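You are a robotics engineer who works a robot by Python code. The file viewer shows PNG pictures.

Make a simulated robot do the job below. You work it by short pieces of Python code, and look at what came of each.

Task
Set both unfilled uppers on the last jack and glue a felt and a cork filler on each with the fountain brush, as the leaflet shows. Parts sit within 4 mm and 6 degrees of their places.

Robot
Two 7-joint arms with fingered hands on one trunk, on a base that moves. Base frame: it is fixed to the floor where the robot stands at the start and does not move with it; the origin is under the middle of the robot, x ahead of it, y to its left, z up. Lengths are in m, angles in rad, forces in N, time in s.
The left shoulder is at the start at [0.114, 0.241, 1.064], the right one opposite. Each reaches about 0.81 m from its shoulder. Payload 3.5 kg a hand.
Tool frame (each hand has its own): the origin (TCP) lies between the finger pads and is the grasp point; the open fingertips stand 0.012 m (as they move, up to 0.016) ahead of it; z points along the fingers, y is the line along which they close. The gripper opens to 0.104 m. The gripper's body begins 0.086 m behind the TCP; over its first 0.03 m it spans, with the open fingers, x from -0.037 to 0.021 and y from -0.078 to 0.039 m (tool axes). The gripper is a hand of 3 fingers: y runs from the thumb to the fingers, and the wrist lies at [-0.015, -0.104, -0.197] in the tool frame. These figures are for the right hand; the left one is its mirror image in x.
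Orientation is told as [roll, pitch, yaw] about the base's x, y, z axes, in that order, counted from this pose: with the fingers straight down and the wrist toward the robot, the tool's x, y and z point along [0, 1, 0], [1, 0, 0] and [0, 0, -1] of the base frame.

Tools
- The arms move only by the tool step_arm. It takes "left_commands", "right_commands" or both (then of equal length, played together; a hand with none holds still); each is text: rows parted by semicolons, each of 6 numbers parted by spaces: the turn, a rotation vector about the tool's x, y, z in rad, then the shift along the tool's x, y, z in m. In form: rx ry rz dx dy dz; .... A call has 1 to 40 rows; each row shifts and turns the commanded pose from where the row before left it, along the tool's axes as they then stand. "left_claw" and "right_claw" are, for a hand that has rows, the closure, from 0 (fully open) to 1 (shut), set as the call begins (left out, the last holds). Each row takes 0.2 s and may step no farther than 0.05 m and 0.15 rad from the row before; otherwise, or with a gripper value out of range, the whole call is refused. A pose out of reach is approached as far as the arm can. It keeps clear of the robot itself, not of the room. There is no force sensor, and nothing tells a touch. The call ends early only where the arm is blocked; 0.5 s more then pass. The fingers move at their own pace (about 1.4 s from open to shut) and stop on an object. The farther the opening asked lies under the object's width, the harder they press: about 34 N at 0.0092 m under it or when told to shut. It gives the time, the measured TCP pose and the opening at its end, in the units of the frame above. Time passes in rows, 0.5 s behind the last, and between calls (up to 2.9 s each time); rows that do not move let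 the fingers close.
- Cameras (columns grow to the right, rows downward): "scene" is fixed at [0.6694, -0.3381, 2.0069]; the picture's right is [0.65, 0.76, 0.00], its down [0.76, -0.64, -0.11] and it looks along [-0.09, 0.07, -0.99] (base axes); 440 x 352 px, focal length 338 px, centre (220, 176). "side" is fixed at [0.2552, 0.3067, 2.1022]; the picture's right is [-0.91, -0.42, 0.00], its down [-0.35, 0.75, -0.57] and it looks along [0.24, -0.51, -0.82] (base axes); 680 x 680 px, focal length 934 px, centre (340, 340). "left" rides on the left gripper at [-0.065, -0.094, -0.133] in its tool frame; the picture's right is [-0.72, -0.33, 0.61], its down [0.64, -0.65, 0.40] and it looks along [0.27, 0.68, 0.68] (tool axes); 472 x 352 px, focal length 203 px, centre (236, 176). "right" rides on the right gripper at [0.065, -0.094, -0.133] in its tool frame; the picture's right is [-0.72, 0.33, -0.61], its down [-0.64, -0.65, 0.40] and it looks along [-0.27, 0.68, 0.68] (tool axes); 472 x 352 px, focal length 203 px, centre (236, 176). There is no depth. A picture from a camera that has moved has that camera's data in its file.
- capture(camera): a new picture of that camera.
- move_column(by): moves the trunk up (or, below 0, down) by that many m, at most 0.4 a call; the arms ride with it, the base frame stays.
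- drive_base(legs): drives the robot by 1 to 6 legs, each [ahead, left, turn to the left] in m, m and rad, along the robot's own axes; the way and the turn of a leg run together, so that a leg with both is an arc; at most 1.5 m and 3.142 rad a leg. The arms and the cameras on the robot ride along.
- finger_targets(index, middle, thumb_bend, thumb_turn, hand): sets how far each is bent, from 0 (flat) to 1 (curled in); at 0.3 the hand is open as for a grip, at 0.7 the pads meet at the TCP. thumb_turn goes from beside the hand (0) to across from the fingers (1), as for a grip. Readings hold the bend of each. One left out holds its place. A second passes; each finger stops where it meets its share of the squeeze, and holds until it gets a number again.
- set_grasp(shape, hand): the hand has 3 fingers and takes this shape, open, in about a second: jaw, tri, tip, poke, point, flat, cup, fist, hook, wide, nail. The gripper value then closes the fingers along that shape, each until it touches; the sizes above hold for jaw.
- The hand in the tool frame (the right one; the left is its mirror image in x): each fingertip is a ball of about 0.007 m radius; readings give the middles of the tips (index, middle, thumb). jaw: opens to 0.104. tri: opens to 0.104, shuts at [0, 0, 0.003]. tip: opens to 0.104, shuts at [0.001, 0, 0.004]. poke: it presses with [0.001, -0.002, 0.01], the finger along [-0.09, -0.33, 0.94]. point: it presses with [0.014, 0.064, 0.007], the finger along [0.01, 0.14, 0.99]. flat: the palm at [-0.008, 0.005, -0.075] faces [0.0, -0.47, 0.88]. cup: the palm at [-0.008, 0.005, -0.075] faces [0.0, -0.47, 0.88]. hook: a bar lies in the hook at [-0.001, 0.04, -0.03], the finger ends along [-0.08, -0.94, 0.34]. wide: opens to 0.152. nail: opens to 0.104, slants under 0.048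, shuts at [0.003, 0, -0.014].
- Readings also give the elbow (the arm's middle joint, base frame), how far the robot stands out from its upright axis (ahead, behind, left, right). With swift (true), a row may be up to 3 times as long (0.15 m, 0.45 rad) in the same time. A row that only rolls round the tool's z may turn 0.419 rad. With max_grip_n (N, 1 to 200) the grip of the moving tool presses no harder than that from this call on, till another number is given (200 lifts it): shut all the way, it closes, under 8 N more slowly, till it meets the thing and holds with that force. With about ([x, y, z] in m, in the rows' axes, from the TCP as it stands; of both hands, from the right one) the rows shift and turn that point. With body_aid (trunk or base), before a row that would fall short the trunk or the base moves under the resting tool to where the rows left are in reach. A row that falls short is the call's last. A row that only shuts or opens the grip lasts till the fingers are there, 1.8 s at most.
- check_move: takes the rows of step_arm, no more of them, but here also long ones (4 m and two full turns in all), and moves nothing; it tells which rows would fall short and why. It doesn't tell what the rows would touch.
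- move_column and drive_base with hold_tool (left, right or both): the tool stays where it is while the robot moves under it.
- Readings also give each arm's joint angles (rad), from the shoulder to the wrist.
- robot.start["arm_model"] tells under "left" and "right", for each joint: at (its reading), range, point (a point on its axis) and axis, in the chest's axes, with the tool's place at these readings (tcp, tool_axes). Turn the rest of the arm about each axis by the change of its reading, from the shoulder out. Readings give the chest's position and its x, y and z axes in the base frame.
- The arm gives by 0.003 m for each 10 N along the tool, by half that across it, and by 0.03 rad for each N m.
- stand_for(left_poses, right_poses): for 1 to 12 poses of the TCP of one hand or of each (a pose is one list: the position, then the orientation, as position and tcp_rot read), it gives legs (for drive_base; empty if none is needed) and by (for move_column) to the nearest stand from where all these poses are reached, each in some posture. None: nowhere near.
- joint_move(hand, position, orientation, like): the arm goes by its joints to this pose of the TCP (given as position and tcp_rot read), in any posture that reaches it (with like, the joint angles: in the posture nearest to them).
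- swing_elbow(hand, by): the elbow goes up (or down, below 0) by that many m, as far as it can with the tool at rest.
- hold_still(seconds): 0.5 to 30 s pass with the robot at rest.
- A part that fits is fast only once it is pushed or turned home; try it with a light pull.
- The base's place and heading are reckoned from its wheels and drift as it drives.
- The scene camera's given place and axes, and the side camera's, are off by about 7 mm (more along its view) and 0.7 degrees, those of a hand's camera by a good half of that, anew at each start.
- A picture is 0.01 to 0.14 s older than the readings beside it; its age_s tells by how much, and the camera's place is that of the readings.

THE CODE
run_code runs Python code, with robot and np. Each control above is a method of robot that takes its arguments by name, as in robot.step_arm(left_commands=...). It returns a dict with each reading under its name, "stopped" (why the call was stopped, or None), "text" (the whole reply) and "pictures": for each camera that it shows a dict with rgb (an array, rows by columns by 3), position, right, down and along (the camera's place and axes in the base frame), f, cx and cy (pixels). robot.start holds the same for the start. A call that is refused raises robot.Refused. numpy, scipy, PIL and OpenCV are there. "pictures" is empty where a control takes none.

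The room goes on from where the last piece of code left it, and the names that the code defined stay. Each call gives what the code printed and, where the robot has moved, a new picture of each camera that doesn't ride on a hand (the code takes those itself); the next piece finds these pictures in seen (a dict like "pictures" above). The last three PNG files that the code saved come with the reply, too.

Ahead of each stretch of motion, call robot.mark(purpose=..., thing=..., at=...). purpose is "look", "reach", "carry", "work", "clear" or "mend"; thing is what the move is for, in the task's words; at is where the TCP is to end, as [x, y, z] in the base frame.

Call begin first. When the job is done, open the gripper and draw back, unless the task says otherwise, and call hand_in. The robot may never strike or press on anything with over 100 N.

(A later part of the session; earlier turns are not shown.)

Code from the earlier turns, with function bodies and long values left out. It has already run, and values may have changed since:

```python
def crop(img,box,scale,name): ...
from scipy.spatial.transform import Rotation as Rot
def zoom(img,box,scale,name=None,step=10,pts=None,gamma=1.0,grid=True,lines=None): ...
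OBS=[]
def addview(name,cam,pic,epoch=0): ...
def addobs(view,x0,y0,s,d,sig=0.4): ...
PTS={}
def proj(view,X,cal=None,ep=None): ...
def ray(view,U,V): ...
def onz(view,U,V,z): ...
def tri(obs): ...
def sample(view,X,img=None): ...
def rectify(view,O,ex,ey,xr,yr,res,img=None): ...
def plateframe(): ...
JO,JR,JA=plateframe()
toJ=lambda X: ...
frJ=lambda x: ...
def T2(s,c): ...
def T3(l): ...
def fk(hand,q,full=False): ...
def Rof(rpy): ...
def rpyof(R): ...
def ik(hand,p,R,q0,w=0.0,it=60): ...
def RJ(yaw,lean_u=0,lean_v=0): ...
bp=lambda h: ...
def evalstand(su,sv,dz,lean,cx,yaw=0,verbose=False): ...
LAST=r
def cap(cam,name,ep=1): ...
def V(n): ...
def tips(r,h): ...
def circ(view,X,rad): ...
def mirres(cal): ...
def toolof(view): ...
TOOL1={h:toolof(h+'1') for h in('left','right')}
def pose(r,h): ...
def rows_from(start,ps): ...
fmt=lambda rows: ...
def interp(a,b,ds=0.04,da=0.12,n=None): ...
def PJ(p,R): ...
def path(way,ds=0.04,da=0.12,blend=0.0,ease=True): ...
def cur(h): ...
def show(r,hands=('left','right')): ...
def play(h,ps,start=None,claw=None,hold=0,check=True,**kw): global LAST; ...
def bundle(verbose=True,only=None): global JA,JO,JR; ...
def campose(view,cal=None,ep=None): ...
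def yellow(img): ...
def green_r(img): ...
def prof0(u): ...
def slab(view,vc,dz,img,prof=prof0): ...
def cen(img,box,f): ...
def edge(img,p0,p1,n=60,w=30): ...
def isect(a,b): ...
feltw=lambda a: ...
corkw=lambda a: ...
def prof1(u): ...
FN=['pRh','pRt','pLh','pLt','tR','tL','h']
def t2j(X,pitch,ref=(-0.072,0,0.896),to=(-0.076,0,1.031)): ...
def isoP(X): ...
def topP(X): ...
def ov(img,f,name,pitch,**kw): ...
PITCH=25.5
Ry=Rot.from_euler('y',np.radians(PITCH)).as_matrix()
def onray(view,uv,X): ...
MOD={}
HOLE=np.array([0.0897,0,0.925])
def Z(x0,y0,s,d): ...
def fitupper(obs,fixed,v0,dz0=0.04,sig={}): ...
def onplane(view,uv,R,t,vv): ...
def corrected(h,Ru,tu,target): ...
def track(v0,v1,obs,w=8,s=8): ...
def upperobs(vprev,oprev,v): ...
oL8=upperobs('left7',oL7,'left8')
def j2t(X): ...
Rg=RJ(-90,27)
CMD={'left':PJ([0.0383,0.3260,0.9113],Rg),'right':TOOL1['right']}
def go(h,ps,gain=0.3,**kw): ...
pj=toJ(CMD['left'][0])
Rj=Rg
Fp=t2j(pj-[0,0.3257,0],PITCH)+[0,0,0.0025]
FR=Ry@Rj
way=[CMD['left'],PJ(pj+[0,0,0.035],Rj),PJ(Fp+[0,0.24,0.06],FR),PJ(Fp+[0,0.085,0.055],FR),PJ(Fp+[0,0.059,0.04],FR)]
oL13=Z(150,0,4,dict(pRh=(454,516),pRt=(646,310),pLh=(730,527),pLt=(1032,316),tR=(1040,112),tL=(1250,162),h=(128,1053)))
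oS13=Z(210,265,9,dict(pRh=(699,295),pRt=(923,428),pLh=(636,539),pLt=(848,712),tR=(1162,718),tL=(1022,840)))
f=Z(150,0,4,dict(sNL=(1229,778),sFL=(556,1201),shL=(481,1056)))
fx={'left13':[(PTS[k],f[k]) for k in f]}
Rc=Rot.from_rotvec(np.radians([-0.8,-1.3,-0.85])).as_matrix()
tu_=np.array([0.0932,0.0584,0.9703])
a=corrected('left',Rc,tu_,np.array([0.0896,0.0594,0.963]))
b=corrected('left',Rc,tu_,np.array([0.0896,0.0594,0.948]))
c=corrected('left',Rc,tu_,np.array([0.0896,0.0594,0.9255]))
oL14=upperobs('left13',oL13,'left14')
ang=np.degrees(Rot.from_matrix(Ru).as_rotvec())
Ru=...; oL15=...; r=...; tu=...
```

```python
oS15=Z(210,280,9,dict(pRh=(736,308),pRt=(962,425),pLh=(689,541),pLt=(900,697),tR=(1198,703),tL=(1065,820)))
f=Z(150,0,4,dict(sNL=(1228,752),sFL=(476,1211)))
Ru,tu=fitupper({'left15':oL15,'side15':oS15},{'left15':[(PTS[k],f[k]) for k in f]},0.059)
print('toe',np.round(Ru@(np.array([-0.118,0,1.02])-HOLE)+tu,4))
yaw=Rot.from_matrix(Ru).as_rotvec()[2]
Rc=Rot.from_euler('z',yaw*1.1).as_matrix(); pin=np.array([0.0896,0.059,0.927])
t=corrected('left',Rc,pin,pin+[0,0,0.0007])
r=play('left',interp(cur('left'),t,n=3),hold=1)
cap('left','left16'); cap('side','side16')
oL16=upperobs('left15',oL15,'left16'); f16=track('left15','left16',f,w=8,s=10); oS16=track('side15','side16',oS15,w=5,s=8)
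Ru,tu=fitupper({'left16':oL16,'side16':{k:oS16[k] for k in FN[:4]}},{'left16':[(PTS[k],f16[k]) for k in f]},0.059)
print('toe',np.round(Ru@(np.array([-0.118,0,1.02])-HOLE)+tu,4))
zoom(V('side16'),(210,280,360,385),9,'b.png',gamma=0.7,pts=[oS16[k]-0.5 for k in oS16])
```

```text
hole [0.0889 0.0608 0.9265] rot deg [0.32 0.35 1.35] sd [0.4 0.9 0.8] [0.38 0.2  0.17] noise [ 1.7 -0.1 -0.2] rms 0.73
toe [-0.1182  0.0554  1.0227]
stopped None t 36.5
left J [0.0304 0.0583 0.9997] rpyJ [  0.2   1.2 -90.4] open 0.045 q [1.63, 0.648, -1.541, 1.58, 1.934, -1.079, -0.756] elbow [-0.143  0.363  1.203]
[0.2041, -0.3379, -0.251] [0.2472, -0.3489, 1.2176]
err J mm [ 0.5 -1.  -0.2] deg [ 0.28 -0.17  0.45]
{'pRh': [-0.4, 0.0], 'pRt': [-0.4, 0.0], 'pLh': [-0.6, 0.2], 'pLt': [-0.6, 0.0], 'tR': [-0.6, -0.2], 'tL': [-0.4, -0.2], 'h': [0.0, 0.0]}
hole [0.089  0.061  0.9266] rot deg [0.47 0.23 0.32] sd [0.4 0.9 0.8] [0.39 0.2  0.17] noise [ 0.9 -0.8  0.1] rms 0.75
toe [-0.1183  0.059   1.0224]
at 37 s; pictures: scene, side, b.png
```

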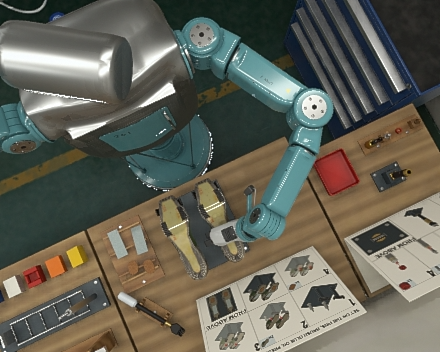

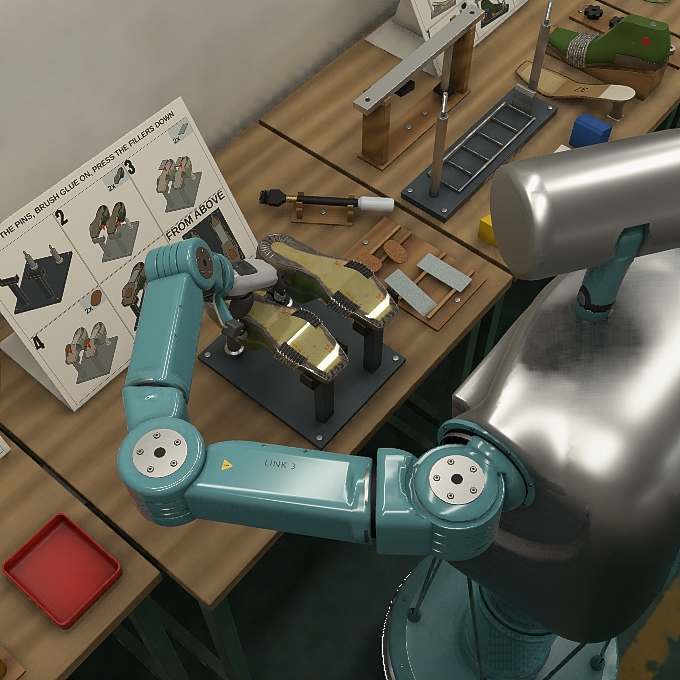

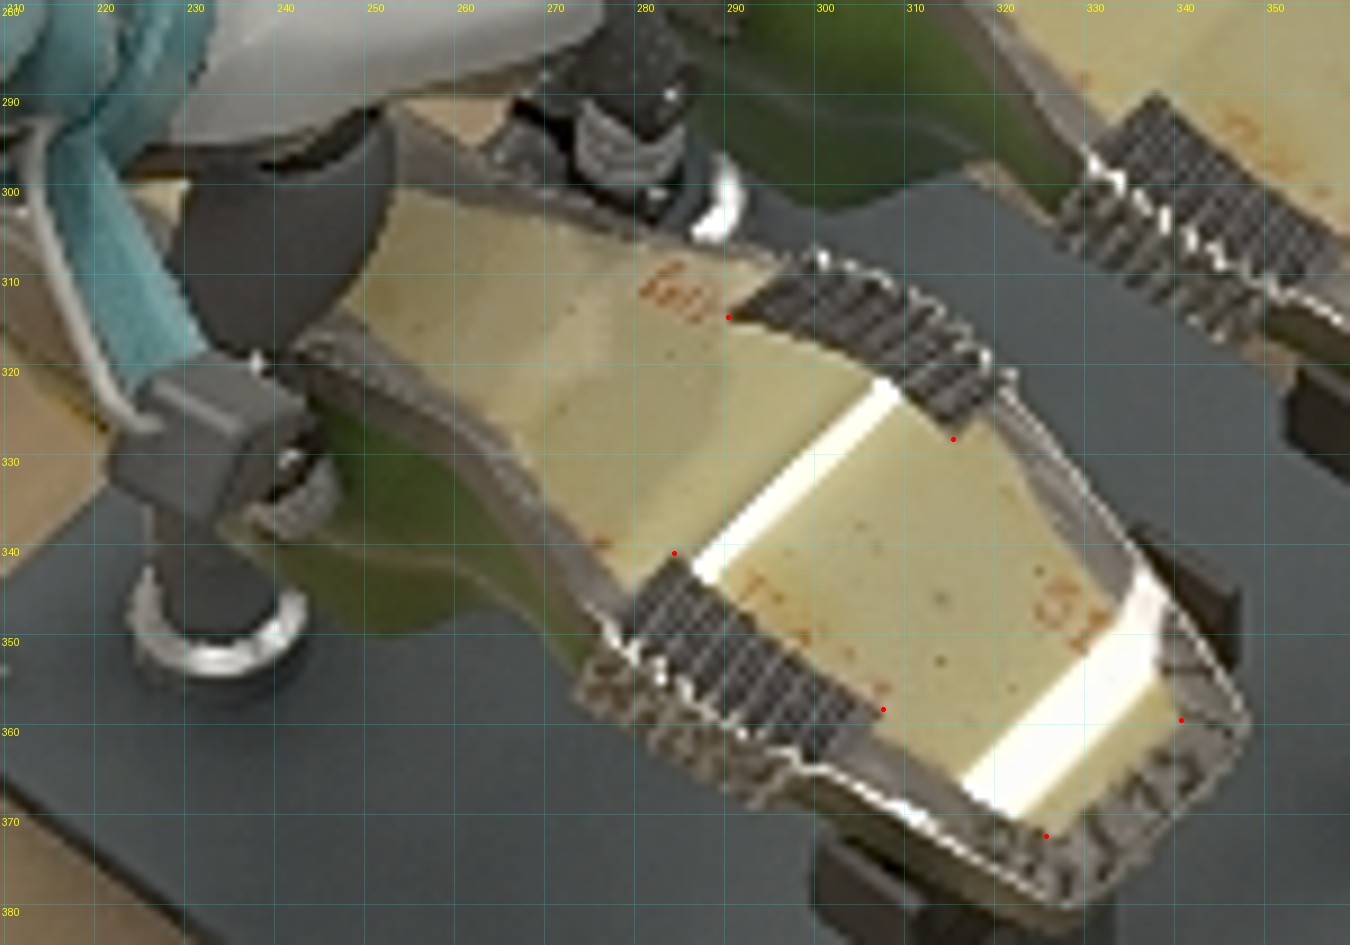

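```python
zoom(V('right1'),(100,120,140,200),14,'a.png',gamma=0.7)
def TB(s,c,r1=None):
    o=[('side0',250+s[0]/9,175+s[1]/9),('scene0',110+c[0]/14,282+c[1]/14)]
    if r1: o.append(('right1',r1[0]/3,r1[1]/3))
    X,r=tri(o); return np.round(toJ(X),4),r
print('brass/black',TB((425,218),(778,570),(362,431)))
print('brass/head',TB((324,212),(855,608),(364,416)))
print('black/white',TB((972,252),(372,318),(353,518)))
print('end',TB((1296,266),(130,172),(348,570)))
print('tip',TB((88,203),(1024,722),(366,388)))
S2=LAST; Cc=np.array(S2['chest axes']).T; cc=np.array(S2['chest position'])
def ikJ(h,pj,Rj,q0=None):
    p,R=PJ(pj,Rj); best=None
    for s in ([q0] if q0 is not None else [[0.8,0.8,0,1.3,0,-0.5,0],[1.2,1.2,0.5,1.3,1,-0.8,0],[1.2,1.2,1.2,1.5,-1.5,-0.8,0.5],[1.2,1.2,-1.2,1.5,1.5,-0.8,-0.5]]):
        q,e,mg=ik(h,(p-cc)@Cc,Cc.T@R,s,0.3,50); sc=mg if e<2e-3 else -e
        if best is None or sc>best[0]: best=(sc,q)
    el=toJ(cc+Cc@fk(h,best[1],True)[2][3])
    return round(best[0],2),np.round(best[1],2),np.round(el,2)
Rz=lambda d:Rot.from_euler('z',np.radians(d)).as_matrix(); Ryd=lambda d:Rot.from_euler('y',np.radians(d)).as_matrix()
BETA=35; Rgb=RJ(-90,BETA)     # hand in the brush's frame (x to the tip)
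print('grasp',ikJ('right',[0.172,-0.267,0.887],Rz(34)@Rgb))
for psi in(20,35,50,90,150,180):
    out=[]
    for (u,v,z,sl) in((0.072,0.059,1.01,12.5),(-0.1,0.059,1.03,-8),(0.072,-0.058,1.01,12.5),(-0.1,-0.058,1.03,-8)):
        B=Ryd(sl)@Rz(psi)@Ryd(40); out.append(ikJ('right',np.array([u,v,z])-B@[0.12,0,0],B@Rgb)[0])
    print(psi,out)
```

```text
brass/black (array([ 0.2131, -0.232 ,  0.8878]), array([-0.27, -0.23,  0.03, -0.51,  0.13,  0.34]))
brass/head (array([ 0.2288, -0.2202,  0.8882]), array([-0.18, -0.18, -0.02, -0.1 , -0.18,  0.33]))
black/white (array([ 0.1253, -0.2934,  0.8879]), array([-0.24, -0.14, -0.09, -0.21, -0.05,  0.29]))
end (array([ 0.0735, -0.3281,  0.8921]), array([-0.59, -0.58,  0.21, -0.01, -0.61,  1.23]))
tip (array([ 0.2681, -0.1956,  0.8833]), array([ 0.3 ,  0.13,  0.44, -0.4 ,  0.78, -0.43]))
grasp (np.float64(0.72), array([ 0.68,  0.44, -0.62,  1.6 , -0.  , -1.29,  1.79]), array([-0.23, -0.39,  0.99]))
20 [np.float64(-0.1), np.float64(-0.02), np.float64(0.09), np.float64(0.0)]
35 [np.float64(0.05), np.float64(0.04), np.float64(0.2), np.float64(0.07)]
50 [np.float64(0.21), np.float64(0.15), np.float64(0.29), np.float64(0.09)]
90 [np.float64(0.5), np.float64(0.26), np.float64(0.51), np.float64(-0.03)]
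150 [np.float64(-0.01), np.float64(0.51), np.float64(0.56), np.float64(0.3)]
180 [np.float64(-0.08), np.float64(0.61), np.float64(-0.05), np.float64(0.6)]
at 37 s; pictures: a.png
```

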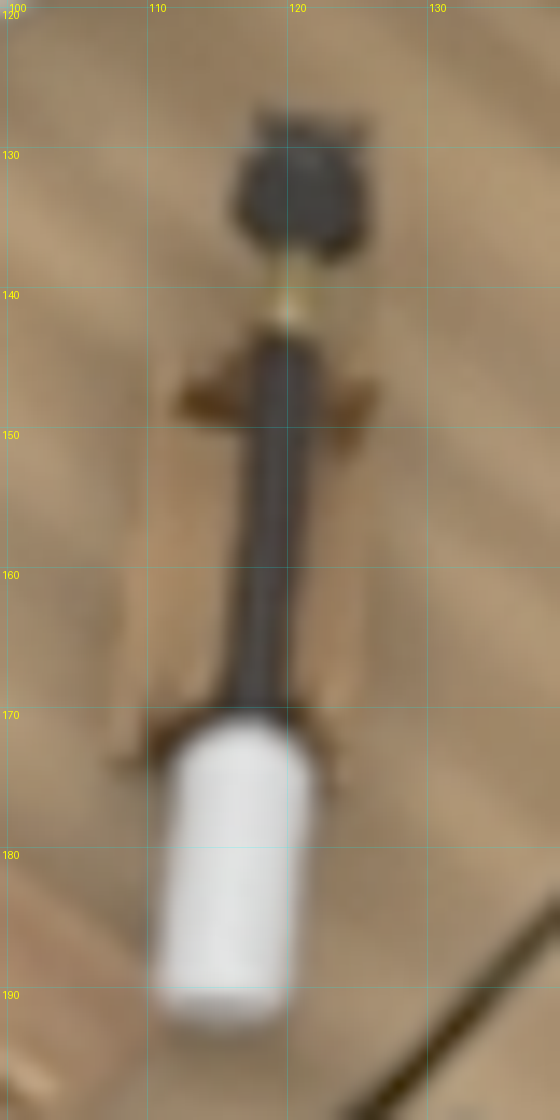

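```python
BETA=40; Rgb=RJ(-90,BETA)
cc0,Cc0=cc.copy(),Cc.copy()
for dz,lean,dx in((0,None,0),(0.12,0.03,-0.03)):
    if lean is not None:
        Cc=Rot.from_euler('z',-0.251).as_matrix()@Rot.from_euler('y',lean).as_matrix(); cc=cc0+Rot.from_euler('z',-0.251).as_matrix()@[dx,0,dz]
    print('dz',dz,'grasp',ikJ('right',[0.169,-0.263,0.888],Rz(34.5)@Rgb))
    for gam in(30,40):
      for psi in(35,50,65):
        out=[]
        for (u,v,z,sl) in((0.072,0.059,1.01,12.5),(-0.015,0.059,1.03,12.5),(-0.1,0.059,1.03,-8),(0.072,-0.058,1.01,12.5),(-0.015,-0.058,1.03,12.5),(-0.1,-0.058,1.03,-8)):
            B=Ryd(sl)@Rz(psi)@Ryd(gam-sl*np.cos(np.radians(psi))); out.append(float(ikJ('right',np.array([u,v,z])-B@[0.12,0,0],B@Rgb)[0]))
        print(gam,psi,out)
cc,Cc=cc0,Cc0
```

```text
dz 0 grasp (np.float64(0.8), array([ 0.59,  0.41, -0.53,  1.64, -0.07, -1.2 ,  1.78]), array([-0.25, -0.38,  0.98]))
30 35 [0.36, 0.16, -0.0, 0.37, 0.16, -0.01]
30 50 [0.43, 0.41, 0.04, 0.41, 0.21, -0.02]
30 65 [0.5, 0.49, 0.18, 0.49, 0.26, -0.08]
40 35 [0.27, 0.28, 0.04, 0.35, 0.39, 0.13]
40 50 [0.37, 0.4, 0.15, 0.38, 0.38, 0.13]
40 65 [0.43, 0.44, 0.28, 0.44, 0.41, -0.0]
dz 0.12 grasp (np.float64(0.59), array([ 0.5 ,  0.19, -0.42,  1.1 , -0.3 , -0.75,  1.8 ]), array([-0.27, -0.32,  1.08]))
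30 35 [0.25, 0.07, -0.08, 0.26, 0.1, -0.01]
30 50 [0.36, 0.33, -0.02, 0.38, 0.28, 0.01]
30 65 [0.5, 0.43, 0.12, 0.54, 0.33, -0.04]
40 35 [0.26, 0.28, -0.01, 0.34, 0.31, -0.03]
40 50 [0.38, 0.4, 0.07, 0.4, 0.38, 0.01]
40 65 [0.46, 0.45, 0.21, 0.49, 0.44, 0.04]
at 37 s; pictures: none, as the robot has not moved
```

```python
for gam in(30,40):
  for psi in(75,90,105,120,135,150,165):
    out=[]
    for (u,v,z,sl) in((0.072,0.059,1.01,12.5),(-0.015,0.059,1.03,12.5),(-0.1,0.059,1.03,-8),(0.072,-0.058,1.01,12.5),(-0.015,-0.058,1.03,12.5),(-0.1,-0.058,1.03,-8)):
        B=Ryd(sl)@Rz(psi)@Ryd(gam-sl*np.cos(np.radians(psi))); k=ikJ('right',np.array([u,v,z])-B@[0.12,0,0],B@Rgb); out.append(float(k[0]))
    print(gam,psi,out,k[1],k[2])
```

```text
30 75 [0.55, 0.53, 0.1, 0.55, 0.33, -0.1] [ 2.25  0.62 -1.72  2.51  1.26 -1.69  2.44] [-0.17 -0.43  1.35]
30 90 [0.62, 0.59, 0.05, 0.63, 0.47, -0.09] [ 1.93  0.9  -1.52  2.51  1.05 -1.59  1.89] [-0.2  -0.49  1.27]
30 105 [0.65, 0.65, 0.1, 0.67, 0.64, -0.03] [ 1.56  1.   -1.18  2.51  1.06 -1.42  1.36] [-0.21 -0.51  1.2 ]
30 120 [0.54, 0.69, 0.25, 0.68, 0.68, 0.12] [ 1.54  1.01 -1.18  2.39  1.22 -1.18  0.95] [-0.22 -0.52  1.2 ]
30 135 [0.36, 0.65, 0.46, 0.65, 0.68, 0.35] [ 1.5   0.92 -1.15  2.17  1.44 -1.12  0.52] [-0.2  -0.5   1.19]
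30 150 [-0.02, 0.53, 0.72, 0.49, 0.64, 0.58] [ 1.5   0.77 -1.13  1.93  1.64 -1.18  0.13] [-0.16 -0.47  1.18]
30 165 [-0.04, 0.38, 0.66, -0.02, 0.57, 0.72] [ 1.53  0.59 -1.14  1.69  1.78 -1.29 -0.19] [-0.13 -0.42  1.18]
40 75 [0.47, 0.47, 0.29, 0.48, 0.45, -0.03] [ 2.42  0.4  -1.76  2.51  1.5  -1.64  2.39] [-0.18 -0.37  1.4 ]
40 90 [0.54, 0.52, 0.2, 0.55, 0.51, -0.05] [ 2.23  0.64 -1.68  2.51  1.26 -1.62  1.99] [-0.18 -0.43  1.35]
40 105 [0.53, 0.58, 0.19, 0.6, 0.57, -0.03] [ 1.98  0.82 -1.5   2.51  1.14 -1.5   1.53] [-0.18 -0.48  1.28]
40 120 [0.47, 0.63, 0.26, 0.65, 0.62, 0.07] [ 1.78  0.9  -1.34  2.44  1.17 -1.33  1.08] [-0.19 -0.49  1.24]
40 135 [0.38, 0.6, 0.41, 0.67, 0.67, 0.24] [ 1.66  0.87 -1.24  2.27  1.32 -1.22  0.66] [-0.18 -0.49  1.22]
40 150 [0.23, 0.54, 0.61, 0.64, 0.68, 0.44] [ 1.62  0.77 -1.2   2.07  1.5  -1.18  0.27] [-0.16 -0.47  1.21]
40 165 [-0.02, 0.47, 0.69, 0.51, 0.66, 0.64] [ 1.61  0.64 -1.19  1.87  1.66 -1.23 -0.08] [-0.14 -0.43  1.21]
at 37 s; pictures: none, as the robot has not moved
```

```python
p,R=cur('left'); pj=toJ(p); Rj=JR.T@R
W=PJ([0.0,0.235,1.07],RJ(-62,5))
robot.mark(purpose='clear',thing='the second upper on the last jack',at=list(W[0]))
r=play('left',[],claw=0.25,hold=2,check=False)
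CMD['left']=(p,R)
r=go('left',path([CMD['left'],PJ(pj+[0,0,0.085],Rj),PJ([0.01,0.17,1.09],RJ(-70,3)),W],0.04,0.12,0.035))
BA=np.array([0.2131,-0.232,0.888]); BB=np.array([0.1253,-0.2934,0.888]); bpsi=np.degrees(np.arctan2(*(BA-BB)[[1,0]])); print(bpsi)
RB=Rz(bpsi)@Rgb; GB=(BA+BB)/2+0.002*RB[:,2]
robot.mark(purpose='reach',thing='the fountain brush',at=list(frJ(GB)))
way=[CMD['right'],PJ([-0.02,-0.30,1.20],Rz(25)@RJ(-70,25)),PJ(GB-0.17*RB[:,2]+[0,0,0.02],RB),PJ(GB-0.075*RB[:,2],RB)]
r=go('right',path(way,0.045,0.13,0.07),claw=0.55)
cap('left','left17'); cap('right','right17'); cap('side','side17'); cap('scene','scene17')
zoom(V('left17'),(0,0,472,352),3,'a.png',step=20,gamma=0.8)
zoom(V('right17'),(0,0,472,352),3,'b.png',step=20,gamma=0.8,pts=[proj('right17',frJ(x))-0.5 for x in(BA,BB,[0.2681,-0.1956,0.888],[0.2288,-0.2202,0.888])]+[proj('right17',PTS['bs'])-0.5])
```

```text
stopped None t 38.1
left J [0.0297 0.0586 0.9982] rpyJ [  0.2   1.1 -90.4] open 0.0789 q [1.627, 0.648, -1.541, 1.578, 1.934, -1.079, -0.759] elbow [-0.144  0.366  1.199]
[0.2041, -0.3379, -0.251] [0.2472, -0.3489, 1.2177]
stopped None t 40.2
left J [0.0027 0.2342 1.0674] rpyJ [  4.1  -2.8 -62.5] open 0.0781 q [1.723, 1.267, -1.466, 1.932, 1.876, -1.04, -0.499] elbow [-0.284  0.485  1.224]
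[0.2041, -0.3379, -0.251] [0.2474, -0.349, 1.2173]
err J mm [ 2.7 -0.8 -2.6] deg [-0.49  0.07 -0.41]
34.96573371339588
stopped None t 43.7
right J [ 0.1305 -0.2897  0.9438] rpyJ [ 39.6   0.2 -55. ] open 0.0462 q [-1.147, 2.431, 0.693, 1.918, 0.45, -1.018, 3.021] elbow [-0.162 -0.458  1.27 ]
[0.2041, -0.3379, -0.251] [0.2473, -0.3489, 1.2173]
err J mm [-0.2 -0.1 -0.1] deg [-0.05  0.47  0.06]
at 44 s; pictures: scene, side, a.png, b.png
```

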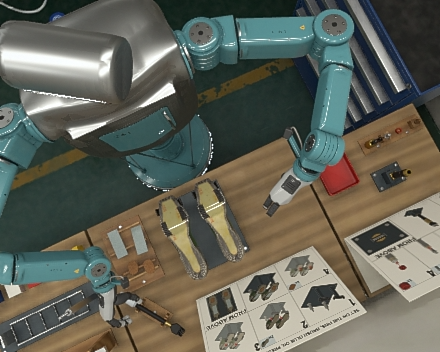

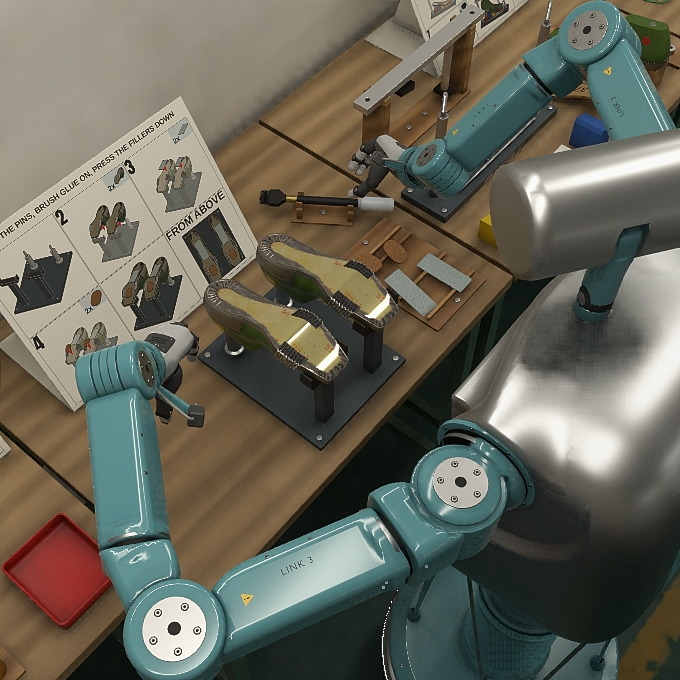

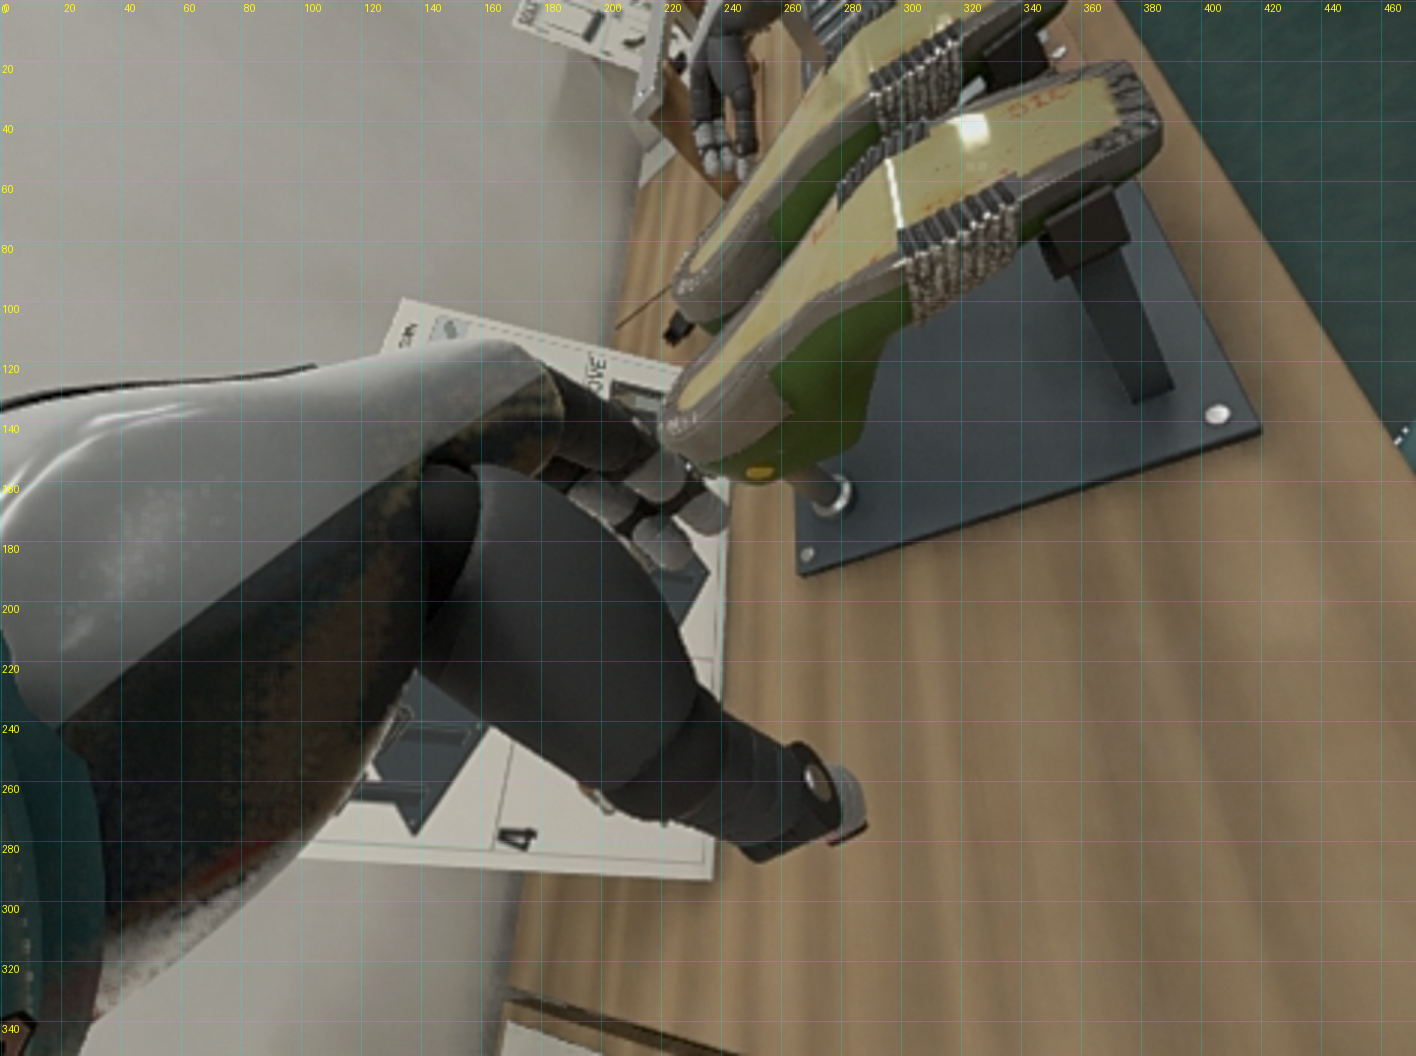

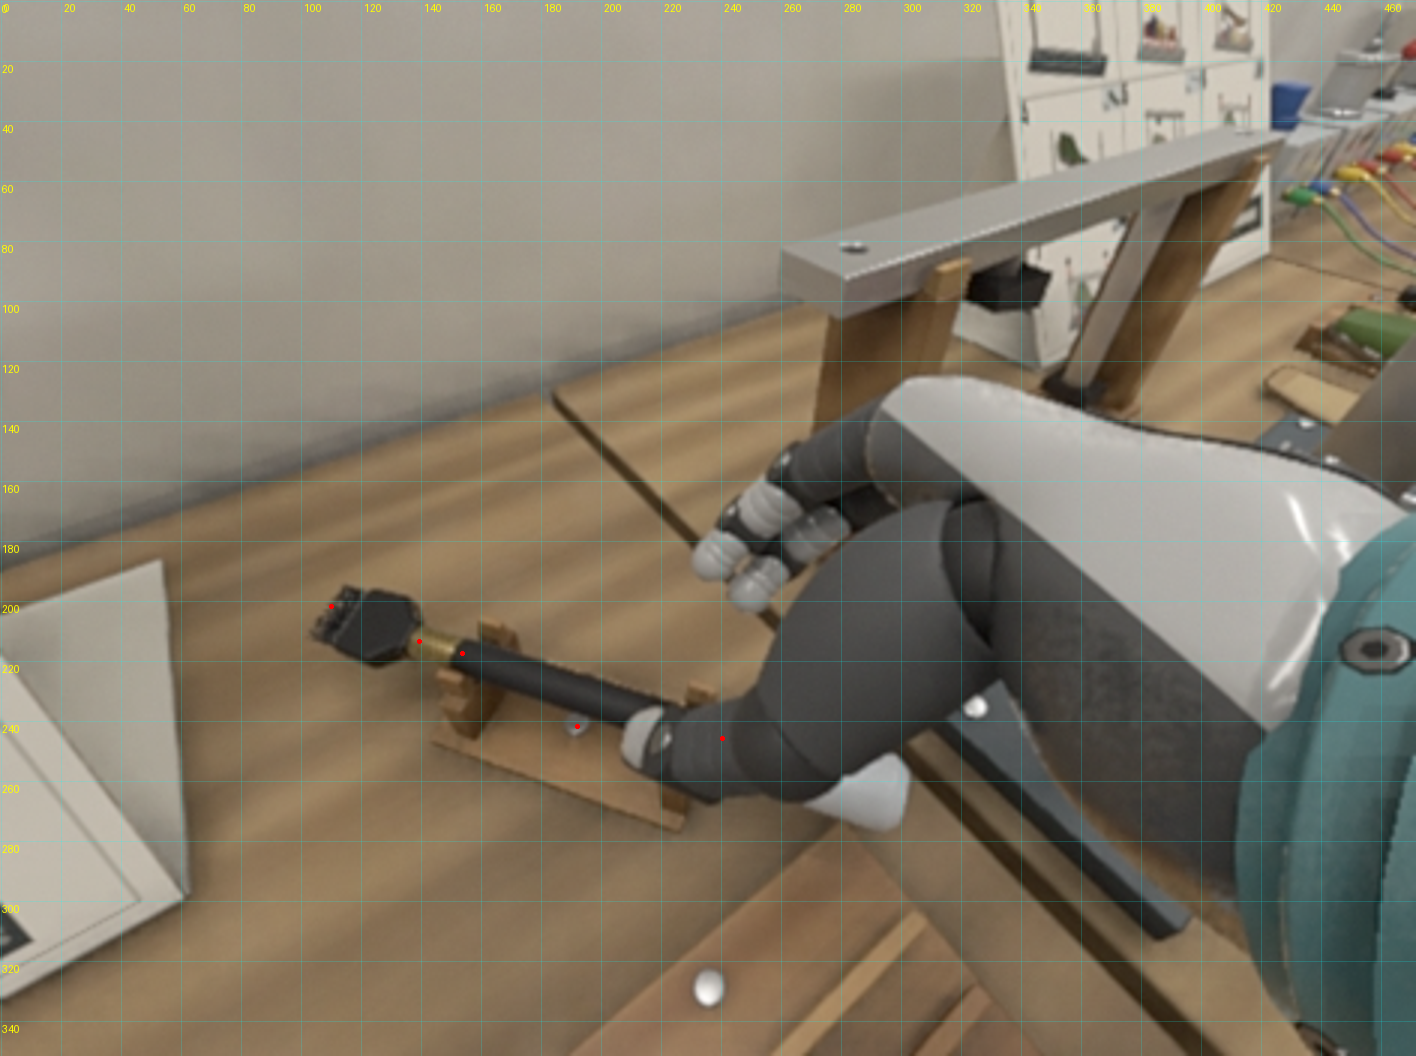

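```python
zoom(V('right17'),(95,180,255,340),8,'a.png',gamma=0.7,pts=[proj('right17',frJ(x))-0.5 for x in(BA,BB,[0.2681,-0.1956,0.888],[0.2288,-0.2202,0.888])]+[proj('right17',PTS[k])-0.5 for k in('bs','tsF')])
def chk(h,way,start=None,**kw):
    ps=[]
    for a,b in zip(way[:-1],way[1:]): ps+=interp(a,b,0.15,0.4)
    t=robot.check_move(**{h+'_commands':fmt(rows_from(way[0],ps))},**kw)['text']; print(len(ps),t.split('\nright fing')[0][:700])
def brushpose(u,v,z,sl,psi=138,gam=35,L=0.12):
    B=Ryd(sl)@Rz(psi)@Ryd(gam-sl*np.cos(np.radians(psi))); return PJ(np.array([u,v,z])-B@[L,0,0],B@Rgb)
w=[CMD['right'],PJ(GB,RB),PJ(GB+[0,0,0.08],RB),PJ([0.1,-0.22,1.12],Rz(85)@Ryd(20)@Rgb)]
w2=w+[brushpose(*x) for x in((0.072,0.059,1.06,12.5),(0.072,0.059,1.01,12.5),(-0.015,0.059,1.03,12.5),(-0.1,0.059,1.03,-8),(0.072,-0.058,1.01,12.5),(-0.015,-0.058,1.03,12.5),(-0.1,-0.058,1.03,-8))]
chk('right',w2)
w3=w+[PJ([-0.075,-0.28,0.98],RJ(90)),PJ([-0.075,-0.28,0.865],RJ(90)),PJ([-0.075,-0.25,1.08],RJ(90)),PJ([0.028,0.059,1.08],RJ(90,-12)),PJ([0.028,0.059,1.02],RJ(90,-12)),PJ([0.02,-0.22,1.1],RJ(0)),PJ([0.02,-0.22,0.87],RJ(0)),PJ([0.02,-0.22,1.1],RJ(0)),PJ([-0.076,-0.058,1.04],RJ(0,8))]
chk('right',w3)
```

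```text
15 right hand would fall short: row 1, 2, 7, 8, 9, 10, 11, 12, 13, 14 (row 1: joint 1, 7 at its end (1 is at the shoulder); short by 0.076 m and 0.0 rad; another posture of the arm reaches the last pose; with body_aid the robot looks for a place from which the rows are in reach)
27 right hand would fall short: row 1, 2, 15, 16, 17, 18, 19, 23, 27 (row 1: joint 1, 7 at its end (1 is at the shoulder); short by 0.076 m and 0.0 rad; another posture of the arm reaches the last pose; with body_aid the robot looks for a place from which the rows are in reach)
at 44 s; pictures: scene, side, a.png
```

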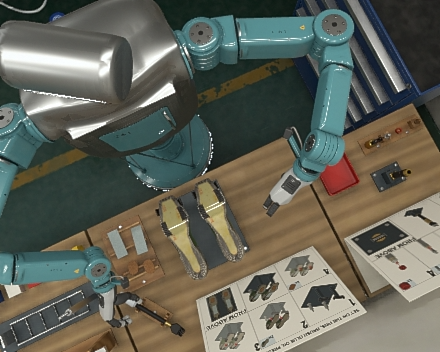

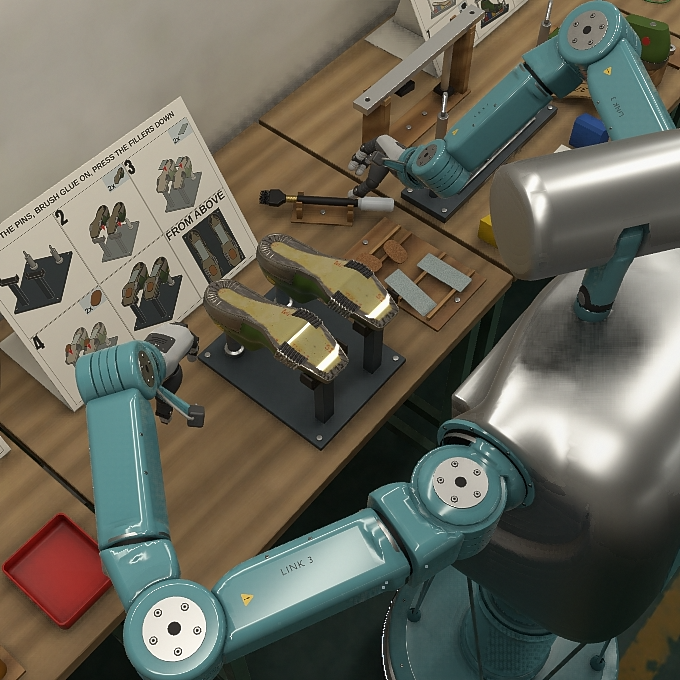

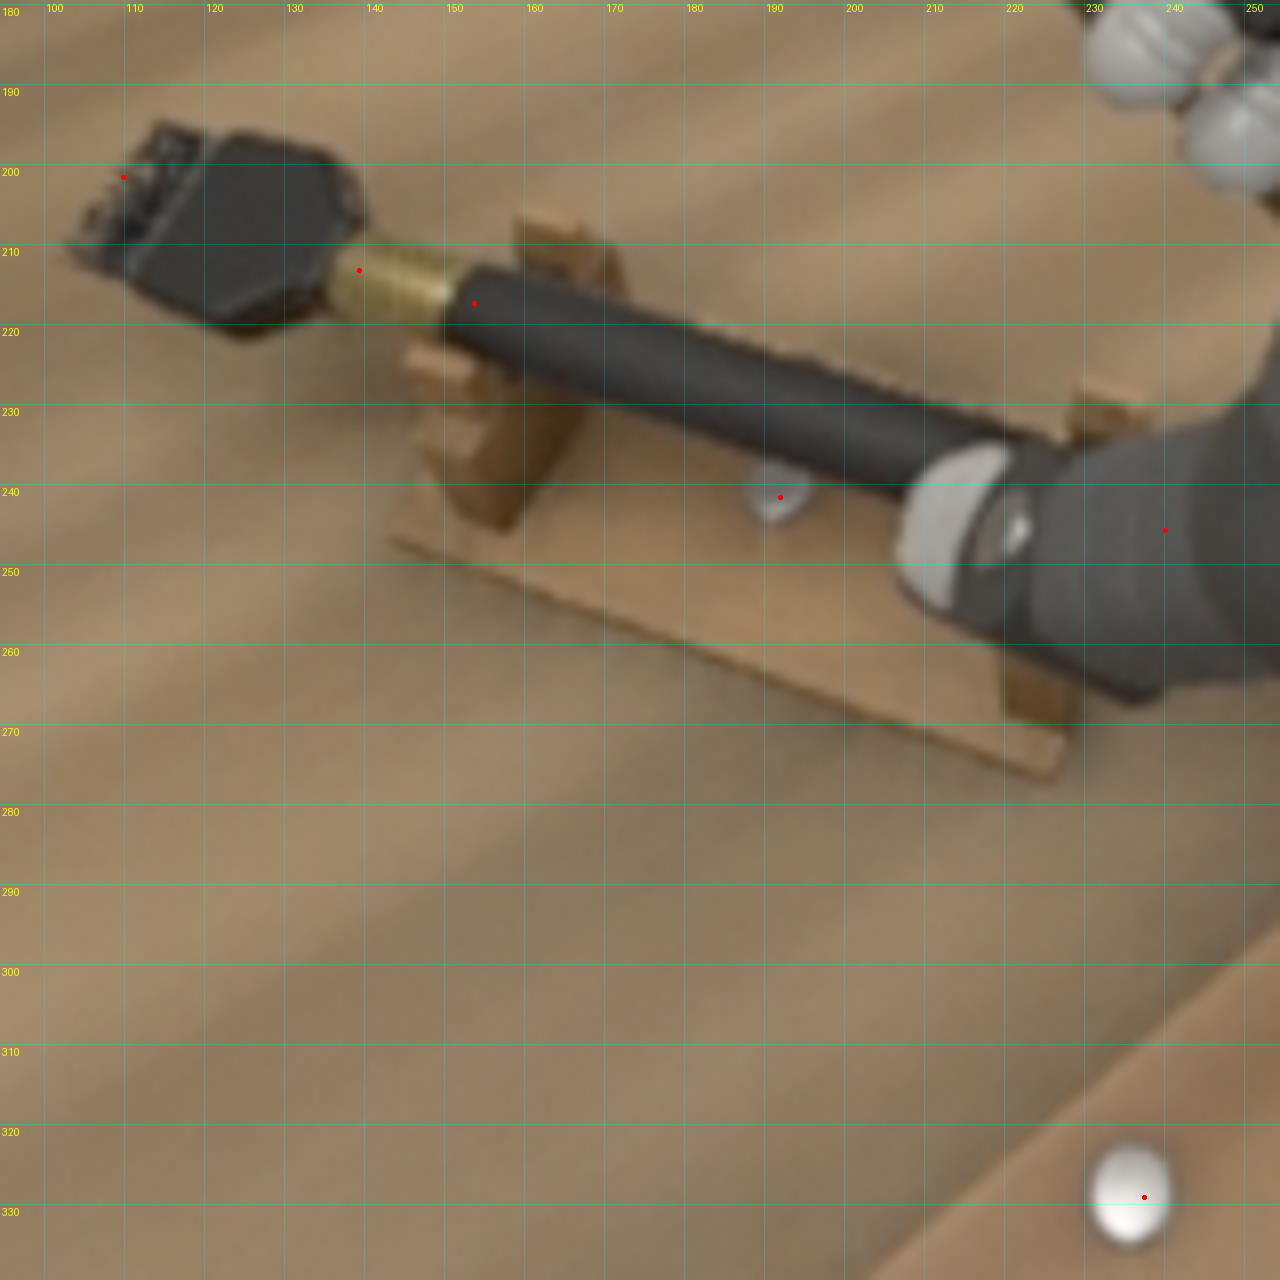

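```python
Cc=np.array(LAST['chest axes']).T; cc=np.array(LAST['chest position'])
def armpts(h,q):
    p,R,pts,ax=fk(h,q,True); sg=1 if h=='right' else -1
    X=[pts[3],(pts[3]+pts[5])/2,pts[5],p+R@[0,-0.05,-0.11],p,p+R@[sg*0.065,-0.094,-0.133]]
    return toJ(cc+np.array(X)@Cc.T)
def ikq(h,pj,Rj,q0,w=0.0):
    p,R=PJ(pj,Rj); return ik(h,(p-cc)@Cc,Cc.T@R,q0,w,80)
qn=np.array(LAST['right_joint angles'])
for nm,A,RA in(('a',[-0.04,-0.30,1.22],Rz(25)@RJ(-70,25)),('b',[-0.02,-0.36,1.22],Rz(25)@RJ(-60,35)),('c',[0.0,-0.33,1.2],RB)):
    q=qn.copy()
    for p,R in interp(CMD['right'],PJ(A,RA),0.02,0.1): q,e,mg=ikq('right',toJ(p),JR.T@R,q,0.05)
    print(nm,'qA',np.round(q,2),round(e,4))
    for B,RBB in(([0.0,-0.29,1.18],RB),(A,RA)):
      for seed in([1.0,0.6,-0.6,2.0,0,-1.5,1.8],[1.4,1.0,-1.2,2.0,0.5,-1.3,2.2]):
        qb,e,mg=ikq('right',B,RBB,seed,0.1)
        X=np.array([armpts('right',q+(qb-q)*t) for t in np.linspace(0,1,21)])
        a,b=X[0,4],X[-1,4]; tt=np.clip((X[:,4]-a)@(b-a)/max((b-a)@(b-a),1e-6),0,1); dev=np.linalg.norm(X[:,4]-a-tt[:,None]*(b-a),axis=1).max()
        print('  qB',np.round(qb,2),round(e,4),'dev',round(dev,3),'mid tcp',np.round(X[10,4],2),'min z',np.round(X[:,:,2].min(0),2))
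```

```text
a qA [-0.09  2.19  0.79  2.42  1.46 -1.41  2.18] 0.0
  qB [ 1.79  1.15 -1.2   2.46  1.03 -1.77  2.35] 0.0 dev 0.13 mid tcp [-0.05 -0.42  1.19] min z [1.21 1.27 1.32 1.26 1.17 1.32]
  qB [ 1.9   1.16 -1.32  2.46  1.05 -1.73  2.37] 0.0 dev 0.13 mid tcp [-0.05 -0.42  1.19] min z [1.22 1.27 1.32 1.26 1.17 1.32]
  qB [ 2.33  1.1  -1.53  2.42  1.33 -1.83  2.1 ] 0.0 dev 0.127 mid tcp [-0.06 -0.41  1.19] min z [1.23 1.29 1.35 1.28 1.19 1.35]
  qB [ 2.34  1.1  -1.54  2.42  1.33 -1.83  2.1 ] 0.0 dev 0.127 mid tcp [-0.06 -0.41  1.19] min z [1.23 1.29 1.35 1.28 1.19 1.35]
b qA [ 0.14  1.75  0.5   2.47  1.11 -1.33  1.84] 0.0
  qB [ 1.79  1.15 -1.2   2.46  1.03 -1.77  2.35] 0.0 dev 0.04 mid tcp [-0.02 -0.37  1.18] min z [1.2  1.26 1.31 1.26 1.17 1.32]
  qB [ 1.9   1.16 -1.32  2.46  1.05 -1.73  2.37] 0.0 dev 0.038 mid tcp [-0.01 -0.36  1.18] min z [1.2  1.26 1.31 1.26 1.17 1.32]
  qB [ 1.35  1.41 -0.59  2.47  1.05 -1.6   1.7 ] 0.0 dev 0.031 mid tcp [-0.03 -0.39  1.22] min z [1.21 1.28 1.34 1.29 1.21 1.33]
  qB [ 1.74  1.46 -1.01  2.47  1.07 -1.53  1.74] 0.0 dev 0.032 mid tcp [-0.03 -0.39  1.21] min z [1.23 1.28 1.34 1.29 1.21 1.33]
c qA [-0.19  1.95  0.72  2.41  1.21 -1.33  2.35] 0.0
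  qB [ 1.79  1.15 -1.2   2.46  1.03 -1.77  2.35] 0.0 dev 0.088 mid tcp [-0.02 -0.4   1.17] min z [1.2  1.26 1.31 1.25 1.16 1.32]
  qB [ 1.9   1.16 -1.32  2.46  1.05 -1.73  2.37] 0.0 dev 0.087 mid tcp [-0.02 -0.4   1.17] min z [1.21 1.26 1.31 1.25 1.16 1.32]
  qB [ 1.69  1.26 -1.01  2.41  1.08 -1.73  2.18] 0.0 dev 0.092 mid tcp [-0.02 -0.42  1.19] min z [1.21 1.27 1.33 1.27 1.18 1.34]
  qB [ 1.86  1.29 -1.2   2.41  1.11 -1.67  2.2 ] 0.0 dev 0.091 mid tcp [-0.02 -0.41  1.19] min z [1.22 1.27 1.33 1.27 1.18 1.34]
at 44 s; pictures: none, as the robot has not moved
```

```python
A=[0.02,-0.33,1.26]; RA=Rz(25)@RJ(-65,38)
q=qn.copy()
for p,R in interp(CMD['right'],PJ(A,RA),0.02,0.1): q,e,mg=ikq('right',toJ(p),JR.T@R,q,0.05)
print(np.round(q,2),e)
for B in([0.05,-0.28,1.15],[0.07,-0.27,1.10],[0.07,-0.27,1.06]):
  for seed in([1.0,0.6,-0.6,2.0,0,-1.5,1.8],[0.8,0.8,-0.4,2.0,0,-1.5,1.8]):
    qb,e,mg=ikq('right',B,RB,seed,0.0)
    X=np.array([armpts('right',q+(qb-q)*t) for t in np.linspace(0,1,21)])
    a,b=X[0,4],X[-1,4]; tt=np.clip((X[:,4]-a)@(b-a)/max((b-a)@(b-a),1e-6),0,1); dev=np.linalg.norm(X[:,4]-a-tt[:,None]*(b-a),axis=1).max()
    pole=np.array([0.045,-0.413,1.10]); D=X-pole; D[...,2]=np.clip(D[...,2],0,None)
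    print(B,'qB',np.round(qb,2),round(e,4),'dev',round(dev,3),'pole dist',np.round(np.linalg.norm(D,axis=-1).min(0),2),'elbow',np.round(X[-1,0],2),'mid',np.round(X[10,4],2))
chk('right',[CMD['right'],PJ(toJ(CMD['right'][0])+[-0.04,0,0.1],RB),PJ(A,RA)])
```

```text
[-0.13  2.02  0.77  2.31  1.17 -1.28  2.05] 3.63819282302999e-16
[0.05, -0.28, 1.15] qB [ 1.1   0.77 -0.55  2.32  0.58 -2.01  1.95] 0.0002 dev 0.156 pole dist [0.25 0.23 0.26 0.16 0.04 0.22] elbow [-0.2  -0.47  1.11] mid [ 0.01 -0.46  1.17]
[0.05, -0.28, 1.15] qB [ 1.1   0.77 -0.55  2.32  0.58 -2.01  1.95] 0.0002 dev 0.156 pole dist [0.25 0.23 0.26 0.16 0.04 0.22] elbow [-0.2  -0.47  1.11] mid [ 0.01 -0.46  1.17]
[0.07, -0.27, 1.1] qB [ 0.89  0.63 -0.48  2.27  0.33 -1.93  1.81] 0.0 dev 0.174 pole dist [0.25 0.21 0.22 0.12 0.01 0.18] elbow [-0.21 -0.44  1.05] mid [ 0.02 -0.47  1.15]
[0.07, -0.27, 1.1] qB [ 0.87  0.6  -0.45  2.27  0.31 -1.95  1.77] 0.0001 dev 0.176 pole dist [0.25 0.21 0.22 0.12 0.01 0.17] elbow [-0.2  -0.44  1.05] mid [ 0.02 -0.48  1.15]
[0.07, -0.27, 1.06] qB [ 0.77  0.66 -0.51  2.27  0.27 -1.83  1.85] 0.0 dev 0.173 pole dist [0.28 0.22 0.2  0.1  0.01 0.15] elbow [-0.23 -0.45  1.03] mid [ 0.02 -0.47  1.13]
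[0.07, -0.27, 1.06] qB [ 0.75  0.62 -0.47  2.27  0.24 -1.84  1.81] 0.0001 dev 0.175 pole dist [0.28 0.22 0.2  0.1  0.01 0.15] elbow [-0.23 -0.44  1.03] mid [ 0.02 -0.47  1.13]
3 every row is in reach
at 44 s; pictures: scene, side
```

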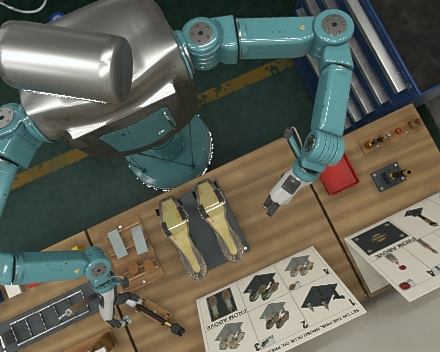

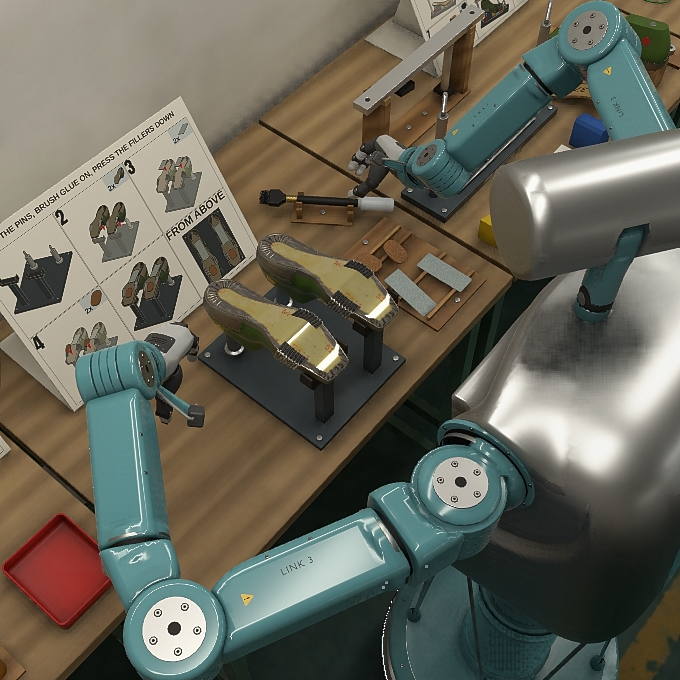

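```python
Bp=[0.03,-0.30,1.22]
robot.mark(purpose='mend',thing='the right arm posture, to reach the fountain brush',at=list(frJ(Bp)))
r=go('right',path([CMD['right'],PJ(toJ(CMD['right'][0])+[-0.04,0,0.1],RB),PJ(A,RA)],0.045,0.13,0.05))
q=np.array(r['right_joint angles'])
qb,e,mg=ikq('right',Bp,RB,[1.7,1.1,-1.0,2.35,1.0,-1.8,2.2],0.0)
X=np.array([armpts('right',q+(qb-q)*t) for t in np.linspace(0,1,21)]); print(np.round(qb,2),e,np.round(X[:,:,2].min(0),2),np.round(X[10,4],2))
if X[:,:,2].min()>1.16:
    tb=PJ(Bp,RB)
    LAST=robot.joint_move(hand='right',position=list(tb[0]),orientation=list(rpyof(tb[1])),like=list(qb)); show(LAST,('right',)); CMD['right']=tb
    chk('right',[CMD['right'],PJ(GB-0.17*RB[:,2]+[0,0,0.02],RB),PJ(GB-0.075*RB[:,2],RB)]+w2[1:])
```

```text
stopped None t 45.9
right J [ 0.0187 -0.331   1.2614] rpyJ [ 35.5 -15.1 -45. ] open 0.0462 q [-0.086, 2.042, 0.707, 2.321, 1.171, -1.248, 2.082] elbow [-0.346 -0.536  1.362]
[0.2041, -0.3379, -0.251] [0.2472, -0.3489, 1.2173]
err J mm [-1.3 -1.   1.4] deg [ 0.16 -0.14 -0.13]
[ 1.72  1.06 -1.    2.28  1.04 -1.83  2.17] 1.8588657519214777e-06 [1.2  1.27 1.34 1.28 1.2  1.35] [-0.   -0.44  1.21]
stopped None t 49.6
right J [ 0.031  -0.3014  1.2194] rpyJ [ 39.9   0.1 -55.1] open 0.0462 q [1.696, 1.066, -1.012, 2.283, 1.018, -1.815, 2.178] elbow [-0.232 -0.527  1.238]
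[0.2041, -0.3379, -0.251] [0.2443, -0.3482, 1.2241]
18 every row is in reach
at 50 s; pictures: scene, side
```

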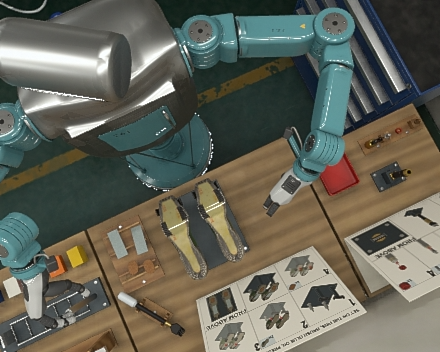

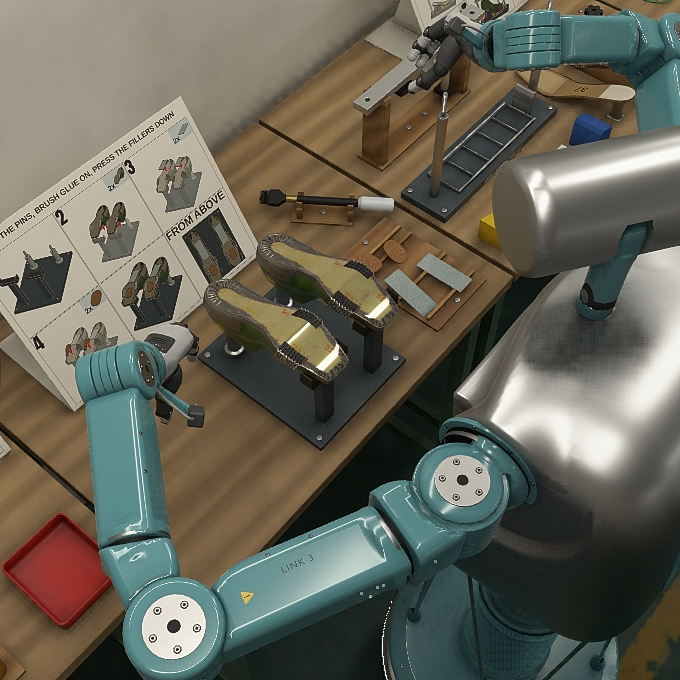

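```python
addobs('right17',95,180,8,dict(bs=(777,487),tsF=(1130,1193),bA=(462,303),bH=(350,277)),0.6)
addobs('right17',0,0,3,dict(LBR=(186,897),fr=(853,247)),0.7)
addobs('side0',250,175,9,dict(bA=(425,218),bH=(324,212))); addobs('scene0',110,282,14,dict(bA=(778,570),bH=(855,608)))
addobs('right1',100,120,14,dict(bA=(283,335),bH=(293,255)),0.6)
addobs('side0',0,0,1,dict(fr=(369.5,101.5)),0.7); addobs('right1',0,0,3,dict(fr=(517,491))); addobs('left1',0,0,3,dict(fr=(1285,405)))
addobs('left13',150,0,4,dict(sNL=(1229,778),sFL=(556,1201))); addobs('left13',160,225,9,dict(shL=(990,342)),0.6)
addobs('left17',0,0,3,dict(sNL=(1217,413),sFL=(807,554)))
# seated uppers: jR right, jL left
addobs('side17',245,225,8,dict(jRpRh=(790,326),jRpRt=(984,434),jRpLh=(748,521),jRpLt=(926,660),jRtR=(1177,675),jRtL=(1072,764),jRh=(218,153)),0.5)
addobs('scene17',140,185,10,dict(jRpRh=(324,494),jRpRt=(252,368),jRpLh=(428,359),jRpLt=(369,226),jRtR=(216,177),jRtL=(313,138),jRh=(575,873)),0.6)
for k in FN[:4]+['h']:
    OBS.append(('left8','jR'+k,oL8[k][0],oL8[k][1],0.7 if k!='h' else 1.5))
for k in FN:
    OBS.append(('left16','jL'+k,oL16[k][0],oL16[k][1],0.7 if k!='h' else 1.5))
for k in f16: OBS.append(('left16',k,f16[k][0],f16[k][1],0.5))
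addobs('left15',150,0,4,dict(sNL=(1228,752),sFL=(476,1211),jRpLh=(386,264),jRpLt=(542,136),jRpRh=(268,295),jRpRt=(380,160)),0.7)
zoom(V('side17'),(195,270,365,390),8,'a.png',gamma=0.7)
zoom(V('scene17'),(175,170,265,280),11,'b.png',gamma=0.7)
zoom(V('left17'),(210,0,400,170),7,'c.png',gamma=0.7)
```

```text
at 50 s; pictures: a.png, b.png, c.png
```

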